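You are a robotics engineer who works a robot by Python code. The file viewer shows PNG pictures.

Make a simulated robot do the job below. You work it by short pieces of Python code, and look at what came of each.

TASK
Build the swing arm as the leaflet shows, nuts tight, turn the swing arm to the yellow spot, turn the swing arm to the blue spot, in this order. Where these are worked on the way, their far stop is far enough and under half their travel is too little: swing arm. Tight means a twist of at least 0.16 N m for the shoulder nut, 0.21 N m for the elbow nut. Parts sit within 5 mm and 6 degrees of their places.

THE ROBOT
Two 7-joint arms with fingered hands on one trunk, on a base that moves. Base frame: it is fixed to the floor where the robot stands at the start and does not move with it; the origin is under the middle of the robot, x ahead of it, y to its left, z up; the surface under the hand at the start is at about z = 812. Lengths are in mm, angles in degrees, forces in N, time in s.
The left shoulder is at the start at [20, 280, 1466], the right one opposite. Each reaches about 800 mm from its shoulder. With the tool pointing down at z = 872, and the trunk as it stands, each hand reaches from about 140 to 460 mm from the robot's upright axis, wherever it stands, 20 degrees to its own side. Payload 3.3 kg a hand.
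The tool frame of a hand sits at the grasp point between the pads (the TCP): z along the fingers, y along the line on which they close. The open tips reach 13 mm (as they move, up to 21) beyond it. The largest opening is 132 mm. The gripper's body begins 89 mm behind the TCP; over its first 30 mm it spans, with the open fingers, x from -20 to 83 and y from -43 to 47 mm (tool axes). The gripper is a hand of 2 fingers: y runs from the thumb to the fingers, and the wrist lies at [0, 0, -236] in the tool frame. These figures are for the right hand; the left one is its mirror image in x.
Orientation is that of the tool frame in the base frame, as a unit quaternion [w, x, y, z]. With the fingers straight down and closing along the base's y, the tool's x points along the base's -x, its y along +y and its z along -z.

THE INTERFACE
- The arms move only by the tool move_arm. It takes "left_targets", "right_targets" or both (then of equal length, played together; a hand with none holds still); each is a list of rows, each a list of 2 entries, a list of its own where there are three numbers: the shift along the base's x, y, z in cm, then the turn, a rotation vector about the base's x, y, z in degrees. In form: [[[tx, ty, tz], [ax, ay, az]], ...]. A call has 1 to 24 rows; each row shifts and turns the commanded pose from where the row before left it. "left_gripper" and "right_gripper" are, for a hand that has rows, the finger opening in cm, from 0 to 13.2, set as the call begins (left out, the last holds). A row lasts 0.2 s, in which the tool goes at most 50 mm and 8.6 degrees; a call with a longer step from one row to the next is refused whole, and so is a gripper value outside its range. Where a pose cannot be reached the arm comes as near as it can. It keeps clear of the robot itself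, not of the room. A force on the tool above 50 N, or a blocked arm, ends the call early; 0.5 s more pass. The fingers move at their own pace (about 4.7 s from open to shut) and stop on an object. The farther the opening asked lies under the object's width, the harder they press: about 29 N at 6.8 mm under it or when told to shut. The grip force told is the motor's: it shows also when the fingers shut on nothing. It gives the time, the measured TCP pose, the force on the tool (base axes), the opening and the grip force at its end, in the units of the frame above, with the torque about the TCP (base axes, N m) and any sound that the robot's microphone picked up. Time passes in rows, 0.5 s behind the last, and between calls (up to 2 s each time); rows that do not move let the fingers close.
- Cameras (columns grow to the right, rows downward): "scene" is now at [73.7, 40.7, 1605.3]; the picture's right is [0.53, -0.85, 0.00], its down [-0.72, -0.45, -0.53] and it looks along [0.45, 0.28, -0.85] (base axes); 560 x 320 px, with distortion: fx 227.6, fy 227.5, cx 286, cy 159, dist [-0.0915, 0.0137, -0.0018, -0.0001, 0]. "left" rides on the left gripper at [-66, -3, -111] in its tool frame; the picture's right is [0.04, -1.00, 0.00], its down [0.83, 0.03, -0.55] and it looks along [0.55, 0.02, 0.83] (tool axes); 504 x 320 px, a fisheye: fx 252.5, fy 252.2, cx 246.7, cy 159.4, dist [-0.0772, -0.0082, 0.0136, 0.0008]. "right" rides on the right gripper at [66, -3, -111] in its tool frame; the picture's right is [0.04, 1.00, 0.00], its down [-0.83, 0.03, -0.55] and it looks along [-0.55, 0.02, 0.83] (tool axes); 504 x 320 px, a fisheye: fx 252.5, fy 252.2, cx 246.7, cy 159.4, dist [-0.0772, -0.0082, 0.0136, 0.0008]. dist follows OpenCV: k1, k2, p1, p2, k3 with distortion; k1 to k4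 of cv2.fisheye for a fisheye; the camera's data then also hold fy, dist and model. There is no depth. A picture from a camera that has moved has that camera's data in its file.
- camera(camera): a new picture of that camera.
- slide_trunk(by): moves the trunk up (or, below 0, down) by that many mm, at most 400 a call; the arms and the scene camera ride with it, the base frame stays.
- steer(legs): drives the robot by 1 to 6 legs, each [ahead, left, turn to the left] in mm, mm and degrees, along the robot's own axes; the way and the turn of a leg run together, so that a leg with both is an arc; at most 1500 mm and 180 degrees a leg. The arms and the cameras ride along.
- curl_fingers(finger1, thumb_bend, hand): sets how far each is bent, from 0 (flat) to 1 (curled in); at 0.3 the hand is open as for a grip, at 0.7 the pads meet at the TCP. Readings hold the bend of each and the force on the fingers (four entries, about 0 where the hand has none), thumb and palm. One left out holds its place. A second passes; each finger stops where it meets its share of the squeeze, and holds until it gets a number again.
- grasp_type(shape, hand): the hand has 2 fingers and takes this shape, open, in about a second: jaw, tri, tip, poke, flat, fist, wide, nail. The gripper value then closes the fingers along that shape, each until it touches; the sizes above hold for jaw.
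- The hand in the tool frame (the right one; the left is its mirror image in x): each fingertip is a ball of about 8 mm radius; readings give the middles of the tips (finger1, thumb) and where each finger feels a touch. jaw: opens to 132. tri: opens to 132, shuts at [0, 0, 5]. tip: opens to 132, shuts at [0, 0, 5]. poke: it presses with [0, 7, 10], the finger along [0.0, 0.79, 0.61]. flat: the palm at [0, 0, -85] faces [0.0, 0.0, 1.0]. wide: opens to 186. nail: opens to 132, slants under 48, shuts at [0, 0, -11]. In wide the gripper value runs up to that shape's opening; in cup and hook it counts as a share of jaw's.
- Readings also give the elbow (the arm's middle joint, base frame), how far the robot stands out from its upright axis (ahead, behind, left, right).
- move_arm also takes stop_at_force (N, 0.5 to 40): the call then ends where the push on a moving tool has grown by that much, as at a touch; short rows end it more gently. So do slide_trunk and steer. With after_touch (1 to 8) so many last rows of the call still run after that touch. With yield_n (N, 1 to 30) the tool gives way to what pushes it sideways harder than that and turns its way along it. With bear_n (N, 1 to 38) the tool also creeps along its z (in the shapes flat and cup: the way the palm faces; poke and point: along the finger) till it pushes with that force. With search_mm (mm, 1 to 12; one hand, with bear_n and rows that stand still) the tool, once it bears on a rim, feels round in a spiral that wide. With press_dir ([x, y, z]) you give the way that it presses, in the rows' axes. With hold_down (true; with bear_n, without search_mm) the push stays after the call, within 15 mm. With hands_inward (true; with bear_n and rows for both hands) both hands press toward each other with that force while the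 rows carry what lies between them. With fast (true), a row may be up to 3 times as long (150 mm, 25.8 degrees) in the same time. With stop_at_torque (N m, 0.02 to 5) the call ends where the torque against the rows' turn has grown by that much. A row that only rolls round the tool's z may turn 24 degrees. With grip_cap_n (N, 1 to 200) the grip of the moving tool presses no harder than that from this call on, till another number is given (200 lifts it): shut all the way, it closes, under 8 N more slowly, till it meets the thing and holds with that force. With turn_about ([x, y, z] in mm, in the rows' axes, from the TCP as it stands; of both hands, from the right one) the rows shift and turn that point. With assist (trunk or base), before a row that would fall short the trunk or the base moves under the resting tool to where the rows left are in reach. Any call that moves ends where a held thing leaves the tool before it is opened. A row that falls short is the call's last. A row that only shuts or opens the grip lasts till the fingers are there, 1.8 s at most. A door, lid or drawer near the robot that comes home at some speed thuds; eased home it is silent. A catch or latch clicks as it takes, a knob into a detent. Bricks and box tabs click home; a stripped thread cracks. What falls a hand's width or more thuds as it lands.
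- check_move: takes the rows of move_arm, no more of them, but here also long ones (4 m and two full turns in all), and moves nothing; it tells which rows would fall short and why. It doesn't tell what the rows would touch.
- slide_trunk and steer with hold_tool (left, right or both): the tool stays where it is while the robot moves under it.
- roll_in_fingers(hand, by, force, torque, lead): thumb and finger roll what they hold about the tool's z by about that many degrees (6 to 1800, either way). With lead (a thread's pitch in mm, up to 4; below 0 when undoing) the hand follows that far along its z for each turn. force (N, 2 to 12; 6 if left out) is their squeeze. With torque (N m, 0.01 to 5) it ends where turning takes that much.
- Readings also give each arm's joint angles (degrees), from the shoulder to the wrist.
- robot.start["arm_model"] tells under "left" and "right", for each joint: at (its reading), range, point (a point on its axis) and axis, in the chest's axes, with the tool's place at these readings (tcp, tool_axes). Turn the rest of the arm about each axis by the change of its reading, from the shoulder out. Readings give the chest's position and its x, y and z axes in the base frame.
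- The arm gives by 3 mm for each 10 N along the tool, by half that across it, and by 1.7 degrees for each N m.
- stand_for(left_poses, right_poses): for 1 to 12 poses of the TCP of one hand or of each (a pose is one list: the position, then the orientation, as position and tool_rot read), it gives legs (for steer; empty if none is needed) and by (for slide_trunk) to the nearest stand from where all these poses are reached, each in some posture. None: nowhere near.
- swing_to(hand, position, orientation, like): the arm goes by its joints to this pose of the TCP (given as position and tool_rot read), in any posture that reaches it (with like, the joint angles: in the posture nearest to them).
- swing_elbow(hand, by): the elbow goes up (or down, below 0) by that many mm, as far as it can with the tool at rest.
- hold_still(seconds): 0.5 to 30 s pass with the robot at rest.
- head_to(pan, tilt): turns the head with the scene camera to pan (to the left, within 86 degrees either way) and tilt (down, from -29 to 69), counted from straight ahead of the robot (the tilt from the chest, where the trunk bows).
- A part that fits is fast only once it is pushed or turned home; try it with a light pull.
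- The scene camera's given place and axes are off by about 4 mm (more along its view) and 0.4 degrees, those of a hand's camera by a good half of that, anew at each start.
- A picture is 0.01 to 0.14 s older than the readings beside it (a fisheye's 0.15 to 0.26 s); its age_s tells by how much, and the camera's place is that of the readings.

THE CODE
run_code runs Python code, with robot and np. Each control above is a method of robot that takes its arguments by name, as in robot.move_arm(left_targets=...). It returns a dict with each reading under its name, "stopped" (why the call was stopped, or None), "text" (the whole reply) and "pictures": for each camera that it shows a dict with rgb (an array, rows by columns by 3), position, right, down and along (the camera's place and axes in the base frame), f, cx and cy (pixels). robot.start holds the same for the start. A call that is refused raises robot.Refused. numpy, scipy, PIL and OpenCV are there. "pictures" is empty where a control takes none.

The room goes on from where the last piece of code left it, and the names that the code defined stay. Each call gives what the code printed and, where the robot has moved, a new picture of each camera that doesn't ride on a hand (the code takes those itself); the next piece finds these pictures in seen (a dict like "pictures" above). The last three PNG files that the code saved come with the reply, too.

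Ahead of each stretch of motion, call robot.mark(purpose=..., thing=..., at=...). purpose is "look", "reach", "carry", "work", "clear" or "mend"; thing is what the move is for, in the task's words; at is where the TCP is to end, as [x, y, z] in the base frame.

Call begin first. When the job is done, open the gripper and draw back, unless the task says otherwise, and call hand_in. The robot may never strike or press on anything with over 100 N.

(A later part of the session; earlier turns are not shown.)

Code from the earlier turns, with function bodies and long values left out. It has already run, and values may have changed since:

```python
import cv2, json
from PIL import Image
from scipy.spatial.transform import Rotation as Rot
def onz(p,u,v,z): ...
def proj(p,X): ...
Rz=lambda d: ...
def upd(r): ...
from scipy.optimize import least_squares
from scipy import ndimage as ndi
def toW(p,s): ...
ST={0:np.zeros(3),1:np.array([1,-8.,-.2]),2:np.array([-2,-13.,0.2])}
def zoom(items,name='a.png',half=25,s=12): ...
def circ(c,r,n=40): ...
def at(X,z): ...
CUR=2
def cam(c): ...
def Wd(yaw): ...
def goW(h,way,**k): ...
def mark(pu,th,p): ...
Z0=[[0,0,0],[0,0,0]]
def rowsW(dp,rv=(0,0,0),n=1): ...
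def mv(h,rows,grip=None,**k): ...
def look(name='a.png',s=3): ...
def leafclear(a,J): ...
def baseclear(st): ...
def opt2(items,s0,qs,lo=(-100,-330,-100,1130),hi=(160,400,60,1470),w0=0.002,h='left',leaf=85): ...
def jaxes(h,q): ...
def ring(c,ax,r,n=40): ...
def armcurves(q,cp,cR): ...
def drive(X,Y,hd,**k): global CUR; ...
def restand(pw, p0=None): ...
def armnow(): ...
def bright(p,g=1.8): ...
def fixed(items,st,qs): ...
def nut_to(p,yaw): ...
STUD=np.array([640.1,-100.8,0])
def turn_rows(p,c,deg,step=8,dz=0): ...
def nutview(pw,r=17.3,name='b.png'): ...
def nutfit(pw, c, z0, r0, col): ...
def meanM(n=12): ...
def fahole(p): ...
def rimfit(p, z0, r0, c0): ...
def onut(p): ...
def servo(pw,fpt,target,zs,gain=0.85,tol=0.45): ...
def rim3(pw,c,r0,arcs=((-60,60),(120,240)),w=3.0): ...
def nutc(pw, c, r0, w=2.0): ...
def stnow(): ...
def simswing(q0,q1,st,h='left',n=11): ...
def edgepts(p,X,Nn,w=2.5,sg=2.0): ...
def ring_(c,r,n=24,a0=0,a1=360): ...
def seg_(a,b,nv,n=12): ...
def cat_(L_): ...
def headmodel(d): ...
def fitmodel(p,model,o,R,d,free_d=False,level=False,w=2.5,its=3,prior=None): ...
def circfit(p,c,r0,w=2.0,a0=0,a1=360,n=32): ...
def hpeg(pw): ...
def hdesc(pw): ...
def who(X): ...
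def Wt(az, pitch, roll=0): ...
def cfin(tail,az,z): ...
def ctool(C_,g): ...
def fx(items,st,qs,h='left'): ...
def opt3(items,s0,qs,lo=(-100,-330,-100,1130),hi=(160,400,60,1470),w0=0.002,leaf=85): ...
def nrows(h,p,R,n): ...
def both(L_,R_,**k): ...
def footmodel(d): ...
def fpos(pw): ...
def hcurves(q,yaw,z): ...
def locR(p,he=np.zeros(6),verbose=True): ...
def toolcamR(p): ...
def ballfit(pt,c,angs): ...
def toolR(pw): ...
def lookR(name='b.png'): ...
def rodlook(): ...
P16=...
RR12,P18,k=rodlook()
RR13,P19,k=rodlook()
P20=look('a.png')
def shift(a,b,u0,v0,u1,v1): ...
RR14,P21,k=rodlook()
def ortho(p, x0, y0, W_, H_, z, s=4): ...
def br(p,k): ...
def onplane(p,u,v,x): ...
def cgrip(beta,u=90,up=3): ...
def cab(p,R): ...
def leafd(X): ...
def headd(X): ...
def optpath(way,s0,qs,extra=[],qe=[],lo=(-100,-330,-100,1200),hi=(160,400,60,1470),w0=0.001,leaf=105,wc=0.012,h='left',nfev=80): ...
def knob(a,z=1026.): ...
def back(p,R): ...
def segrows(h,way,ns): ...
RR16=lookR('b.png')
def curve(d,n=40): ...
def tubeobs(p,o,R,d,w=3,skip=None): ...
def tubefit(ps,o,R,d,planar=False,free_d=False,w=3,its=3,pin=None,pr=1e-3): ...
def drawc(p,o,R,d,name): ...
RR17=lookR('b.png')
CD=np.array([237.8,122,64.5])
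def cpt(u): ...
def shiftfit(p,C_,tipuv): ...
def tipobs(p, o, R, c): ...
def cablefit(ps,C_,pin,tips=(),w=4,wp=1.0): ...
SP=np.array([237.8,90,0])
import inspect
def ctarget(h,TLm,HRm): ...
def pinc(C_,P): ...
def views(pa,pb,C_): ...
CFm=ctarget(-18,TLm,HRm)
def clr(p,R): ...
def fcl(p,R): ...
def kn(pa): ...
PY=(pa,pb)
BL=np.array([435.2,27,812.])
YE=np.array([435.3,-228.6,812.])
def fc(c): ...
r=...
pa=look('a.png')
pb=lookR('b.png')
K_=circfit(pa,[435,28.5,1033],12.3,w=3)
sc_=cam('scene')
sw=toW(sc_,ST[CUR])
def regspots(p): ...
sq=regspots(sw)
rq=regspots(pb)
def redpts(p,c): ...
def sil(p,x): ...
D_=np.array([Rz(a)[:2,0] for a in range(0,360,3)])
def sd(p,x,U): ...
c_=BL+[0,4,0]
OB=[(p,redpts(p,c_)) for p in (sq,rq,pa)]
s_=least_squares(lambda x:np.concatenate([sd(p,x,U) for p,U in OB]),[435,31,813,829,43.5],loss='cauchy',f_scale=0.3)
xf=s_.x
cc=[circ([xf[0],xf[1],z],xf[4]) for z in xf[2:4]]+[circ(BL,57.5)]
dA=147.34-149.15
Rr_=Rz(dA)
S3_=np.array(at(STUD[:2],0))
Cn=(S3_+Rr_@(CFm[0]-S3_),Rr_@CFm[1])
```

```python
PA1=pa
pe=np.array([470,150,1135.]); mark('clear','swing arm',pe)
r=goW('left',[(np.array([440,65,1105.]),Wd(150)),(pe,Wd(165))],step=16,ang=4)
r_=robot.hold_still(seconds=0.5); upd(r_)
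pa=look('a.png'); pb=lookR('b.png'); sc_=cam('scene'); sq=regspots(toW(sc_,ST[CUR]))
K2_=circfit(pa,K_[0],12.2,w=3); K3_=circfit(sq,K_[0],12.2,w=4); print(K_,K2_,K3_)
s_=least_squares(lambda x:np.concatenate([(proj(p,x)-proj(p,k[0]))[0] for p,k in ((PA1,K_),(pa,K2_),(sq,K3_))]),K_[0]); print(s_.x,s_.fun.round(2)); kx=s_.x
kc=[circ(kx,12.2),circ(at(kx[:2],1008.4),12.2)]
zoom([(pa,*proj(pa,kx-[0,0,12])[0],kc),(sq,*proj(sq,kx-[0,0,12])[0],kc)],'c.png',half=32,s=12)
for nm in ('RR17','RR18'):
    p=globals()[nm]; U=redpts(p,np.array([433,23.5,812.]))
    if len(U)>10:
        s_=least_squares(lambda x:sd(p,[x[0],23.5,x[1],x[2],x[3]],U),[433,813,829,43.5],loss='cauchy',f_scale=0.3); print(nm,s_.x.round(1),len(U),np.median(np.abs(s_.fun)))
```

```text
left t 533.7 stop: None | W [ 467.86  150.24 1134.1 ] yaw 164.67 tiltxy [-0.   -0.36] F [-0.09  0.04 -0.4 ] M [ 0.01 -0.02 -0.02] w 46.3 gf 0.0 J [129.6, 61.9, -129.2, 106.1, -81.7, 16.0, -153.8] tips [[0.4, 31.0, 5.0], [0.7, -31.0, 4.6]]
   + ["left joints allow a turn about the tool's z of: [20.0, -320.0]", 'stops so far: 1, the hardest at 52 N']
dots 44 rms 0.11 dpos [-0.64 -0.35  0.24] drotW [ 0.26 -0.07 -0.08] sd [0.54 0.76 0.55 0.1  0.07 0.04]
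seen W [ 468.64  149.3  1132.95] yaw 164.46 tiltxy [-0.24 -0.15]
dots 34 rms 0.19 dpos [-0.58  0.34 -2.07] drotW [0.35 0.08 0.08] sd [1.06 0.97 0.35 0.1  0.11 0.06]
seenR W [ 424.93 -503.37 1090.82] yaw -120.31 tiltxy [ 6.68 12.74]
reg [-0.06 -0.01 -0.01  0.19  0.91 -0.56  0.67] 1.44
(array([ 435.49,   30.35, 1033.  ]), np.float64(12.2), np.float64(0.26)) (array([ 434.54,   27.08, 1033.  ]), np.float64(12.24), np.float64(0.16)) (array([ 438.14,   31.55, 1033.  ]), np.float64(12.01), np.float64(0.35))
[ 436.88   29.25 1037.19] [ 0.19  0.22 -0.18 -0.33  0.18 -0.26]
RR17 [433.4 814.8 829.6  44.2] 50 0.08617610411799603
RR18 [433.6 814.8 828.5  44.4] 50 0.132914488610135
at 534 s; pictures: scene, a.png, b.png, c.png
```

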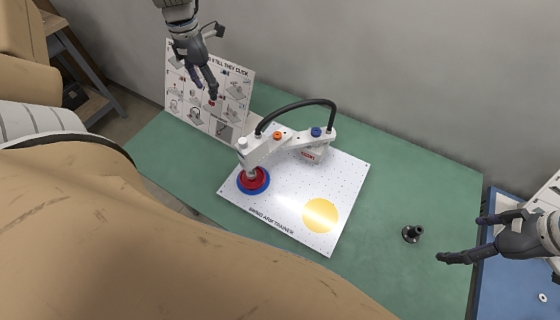

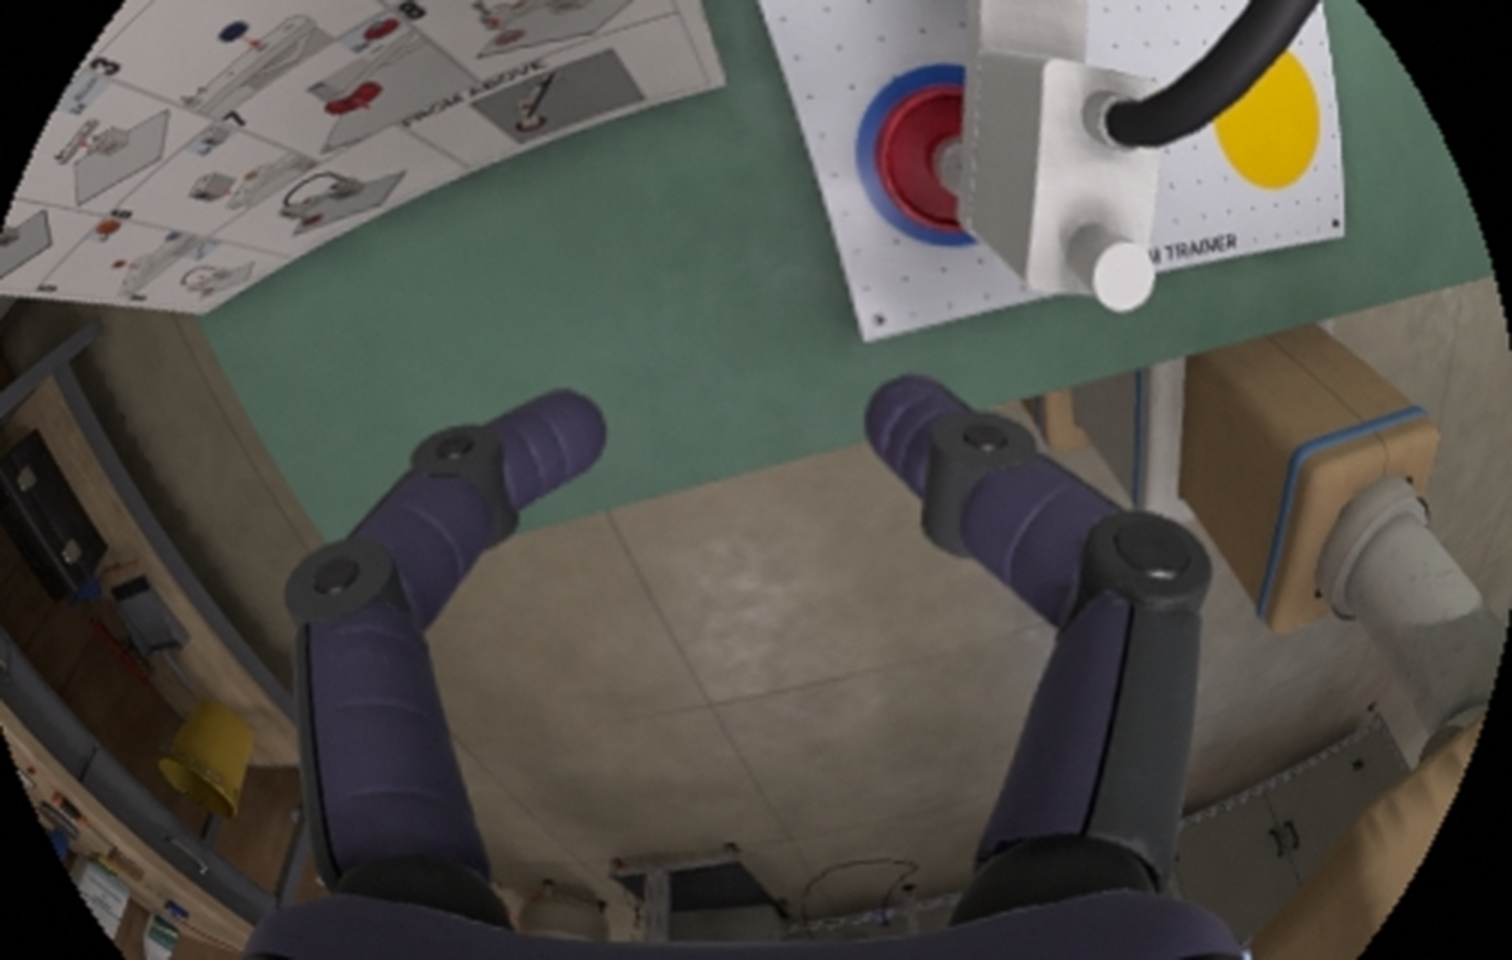

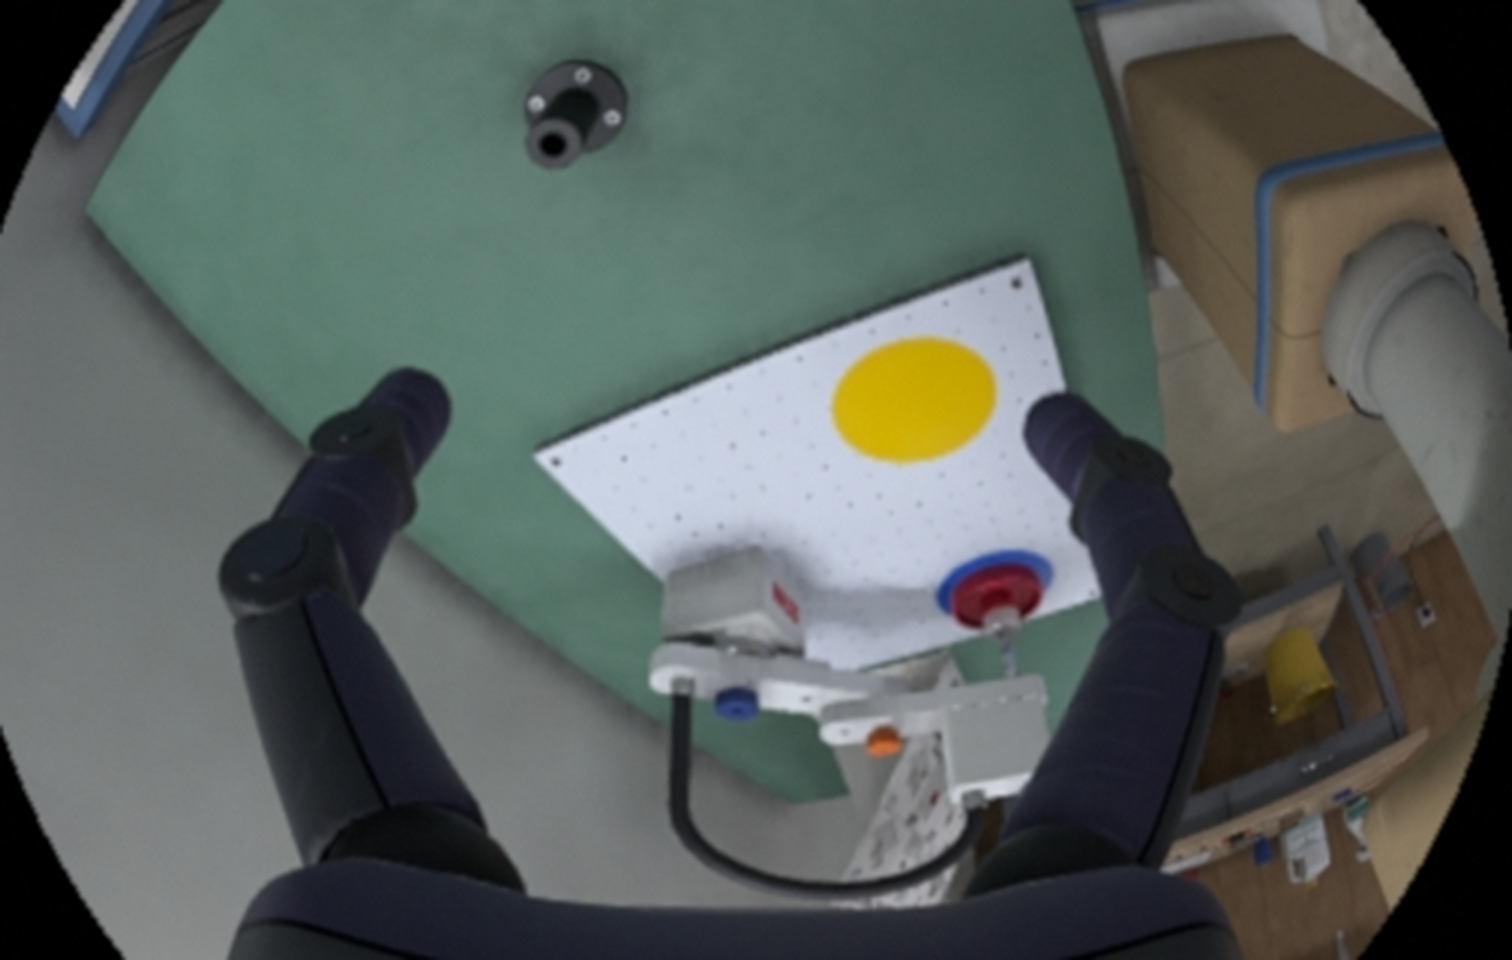

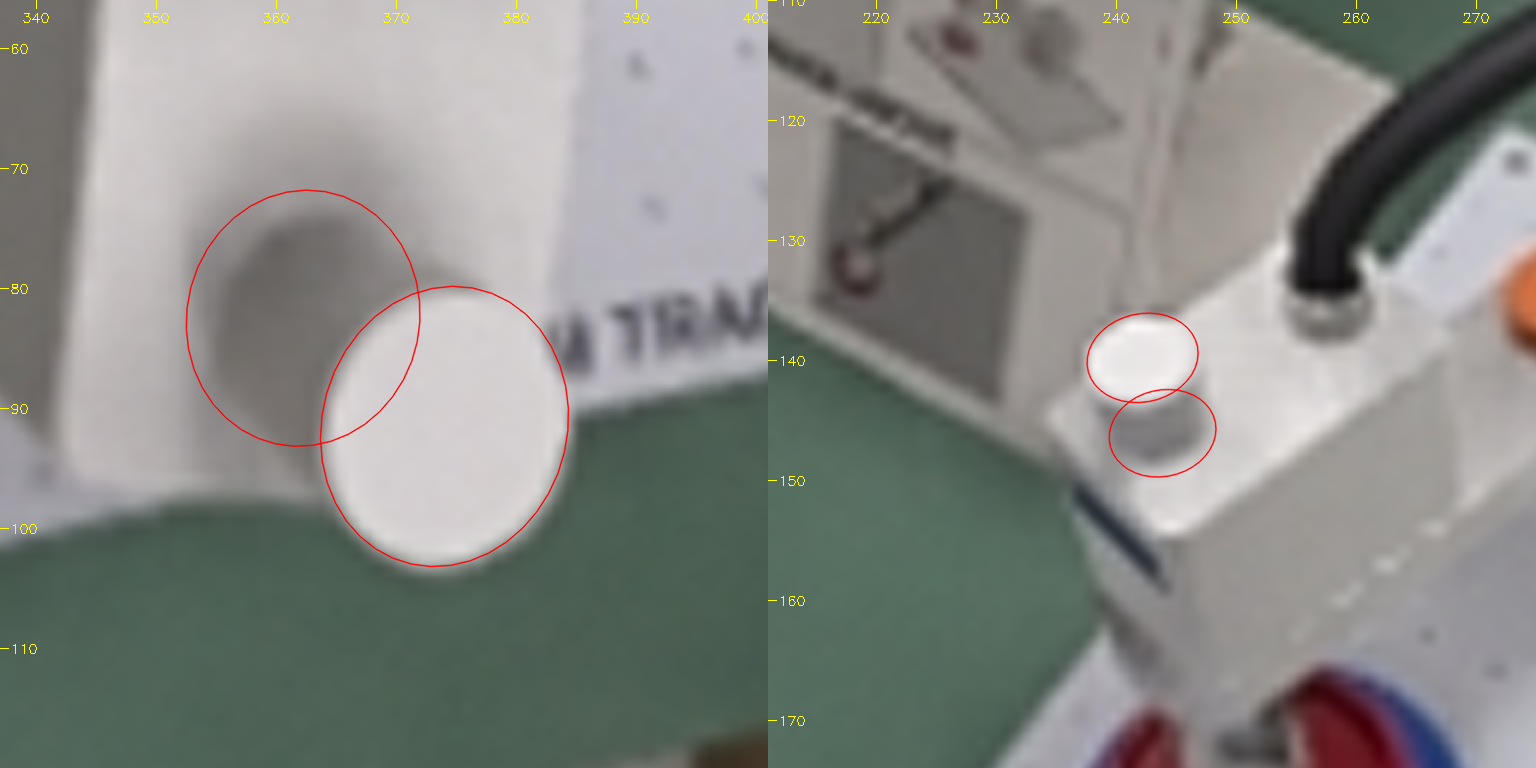

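```python
names=['P13','P14','P15','P16','P17','P18','P19','P20','P21','RR12','RR13','RR14','RR15','RR16','RR17','Q0']
ims=[]
for k in names:
    im=cv2.resize(globals()[k]['rgb'],(400,254)).copy(); cv2.putText(im,k,(5,20),0,0.7,(255,255,0),2); ims.append(im); print(k,np.round(globals()[k]['position']),len(globals()[k].get('M',[])))
Image.fromarray(np.vstack([np.hstack(ims[i:i+4]) for i in range(0,16,4)])).save('a.png')
```

```text
P13 [ 310.  142. 1110.] 73
P14 [ 310.  142. 1110.] 74
P15 [ 310.  142. 1110.] 67
P16 [ 310.  142. 1110.] 73
P17 [ 310.  142. 1110.] 68
P18 [ 310.  142. 1110.] 72
P19 [ 310.  142. 1110.] 73
P20 [ 310.  142. 1110.] 73
P21 [ 310.  142. 1110.] 72
RR12 [ 367.   15. 1143.] 106
RR13 [ 367.   15. 1139.] 109
RR14 [ 367.   15. 1140.] 108
RR15 [ 409.   37. 1285.] 33
RR16 [ 409. -378. 1284.] 71
RR17 [ 410. -380. 1214.] 93
Q0 [ 216.  658. 1081.] 0
at 534 s; pictures: a.png
```

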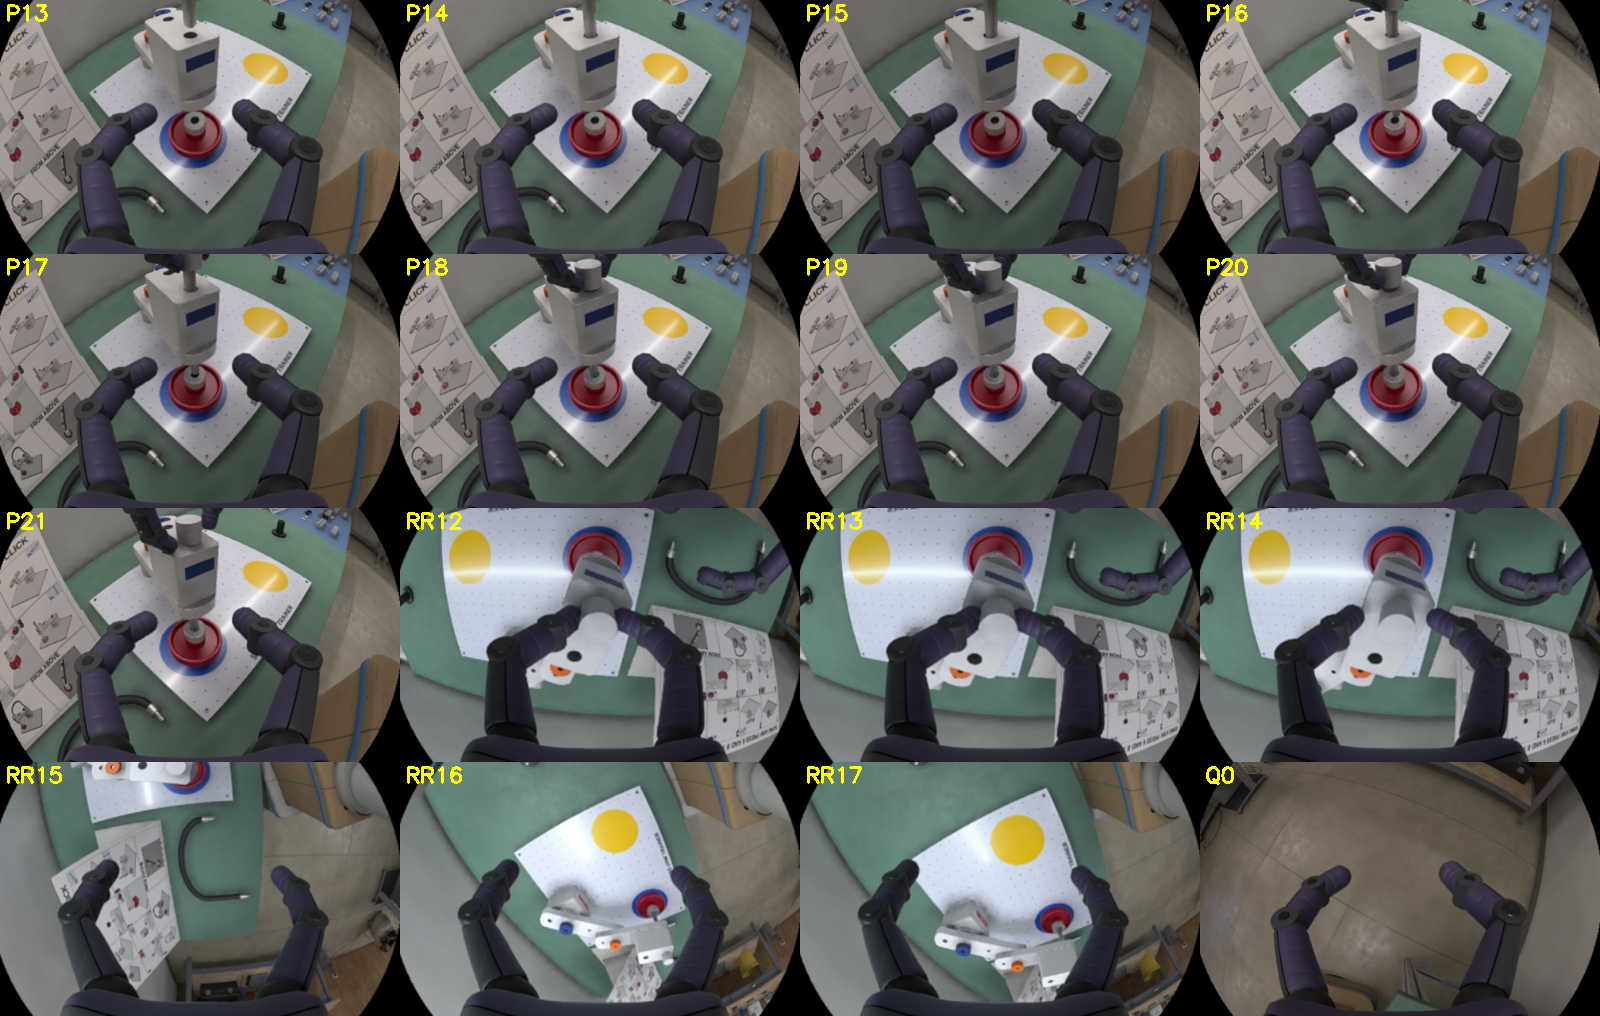

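```python
k0=np.array([433.3,23.5,1033.])
kc=[circ(k0,12.2),circ(at(k0[:2],1008.4),12.2)]
zoom([(p,236,27,kc) for p in (P18,P19,P20,P21)],'a.png',half=28,s=7)
def knobfit(ps,k0):
    Ks=[circfit(p,k0,12.2,w=3) for p in ps]
    s_=least_squares(lambda x:np.concatenate([(proj(p,x)-proj(p,k[0]))[0] for p,k in zip(ps,Ks)]),k0); return s_.x.round(1),s_.fun.round(2),[k[1:] for k in Ks]
def footfit(ps,c):
    OB=[(p,redpts(p,np.array(c,float))) for p in ps]
    s_=least_squares(lambda x:np.concatenate([sd(p,x,U) for p,U in OB]),[c[0],c[1],813,829,43.5],loss='cauchy',f_scale=0.3); return s_.x.round(1),[len(U) for _,U in OB],np.median(np.abs(s_.fun)).round(2)
for a,b in (('P15','RR9'),('P16','RR10'),('P17','RR11'),('P18','RR12'),('P19','RR13'),('P20','RR13'),('P21','RR14')):
    print(a,b,footfit([globals()[a],globals()[b]],[433,23.5,812]))
print('after',footfit([P21,RR14,RR17,RR16],[433,23.5,812]),knobfit([P21,RR14],k0))
print('P18',knobfit([P18,RR12],k0)); print('P19',knobfit([P19,RR13],k0))
rq=regspots(pb)
print('now',footfit([sq,rq,pa,PA1],[436,29,812]))
zoom([(p,245,168,[circ([433,23.5,812],44),circ([433,23.5,828],44)]) for p in (P16,P19,P20,P21)],'b.png',half=45,s=4)
```

```text
P15 RR9 (array([432.8,  23. , 819.5, 831.4,  44.6]), [55, 38], np.float64(0.17))
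P16 RR10 (array([433. ,  22.9, 817.4, 831.2,  44.6]), [55, 38], np.float64(0.21))
P17 RR11 (array([433. ,  23. , 818.6, 831.2,  44.7]), [55, 39], np.float64(0.21))
P18 RR12 (array([433.1,  22.8, 817.6, 831.1,  44.7]), [55, 39], np.float64(0.19))
P19 RR13 (array([433.1,  22.9, 817.5, 830.8,  44.8]), [55, 39], np.float64(0.2))
P20 RR13 (array([433.3,  23.1, 819.6, 833.9,  44.9]), [54, 39], np.float64(0.24))
P21 RR14 (array([432.8,  23.3, 818.3, 831.7,  44.6]), [55, 39], np.float64(0.18))
after (array([433.3,  23.1, 816.2, 830.6,  44.6]), [55, 39, 50, 52], np.float64(0.2)) (array([ 433.3,   23.8, 1036. ]), array([-1.15, -0.75, -0.32, -0.85]), [(np.float64(12.68), np.float64(1.14)), (np.float64(12.46), np.float64(0.83))])
P18 (array([ 434. ,   24.9, 1034.8]), array([-2.79, -1.75, -0.83, -2.09]), [(np.float64(13.3), np.float64(1.68)), (np.float64(13.06), np.float64(0.66))])
P19 (array([ 432.2,   24.3, 1036.3]), array([-1.02, -0.66, -0.29, -0.74]), [(np.float64(12.68), np.float64(1.05)), (np.float64(12.65), np.float64(0.91))])
reg [-0.06  0.04 -0.01  0.08 -0.29  1.02 -0.23] 0.87
now (array([436.3,  29.6, 816.9, 829.9,  44.6]), [51, 53, 33, 14], np.float64(0.17))
at 534 s; pictures: a.png, b.png
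```

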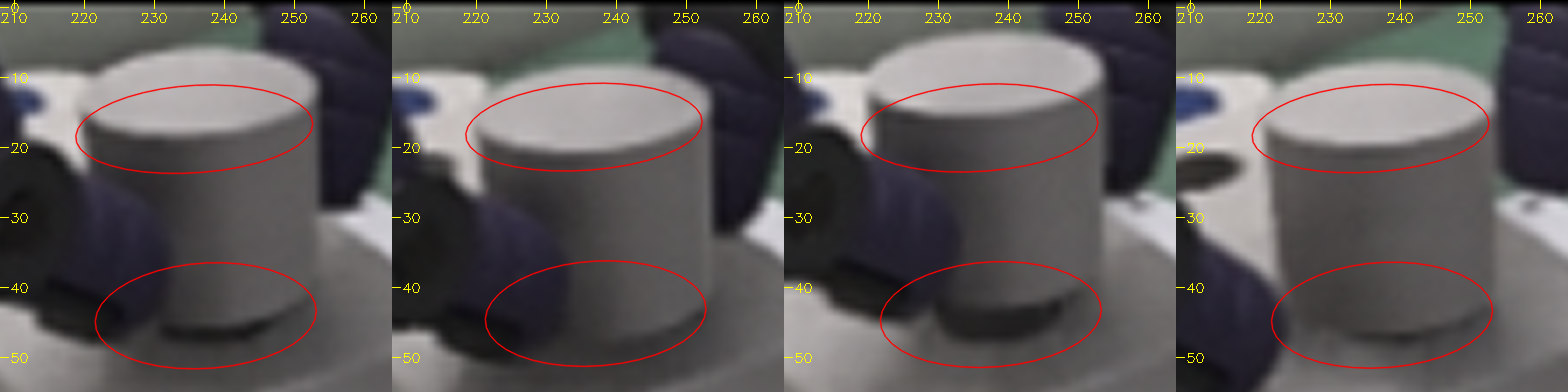

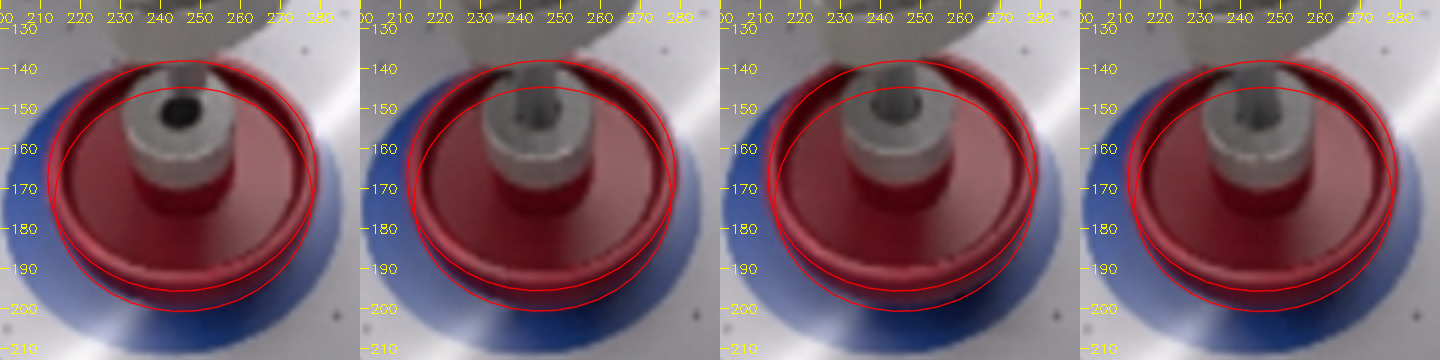

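Request:
hand_in()

```text
Handed in.
```

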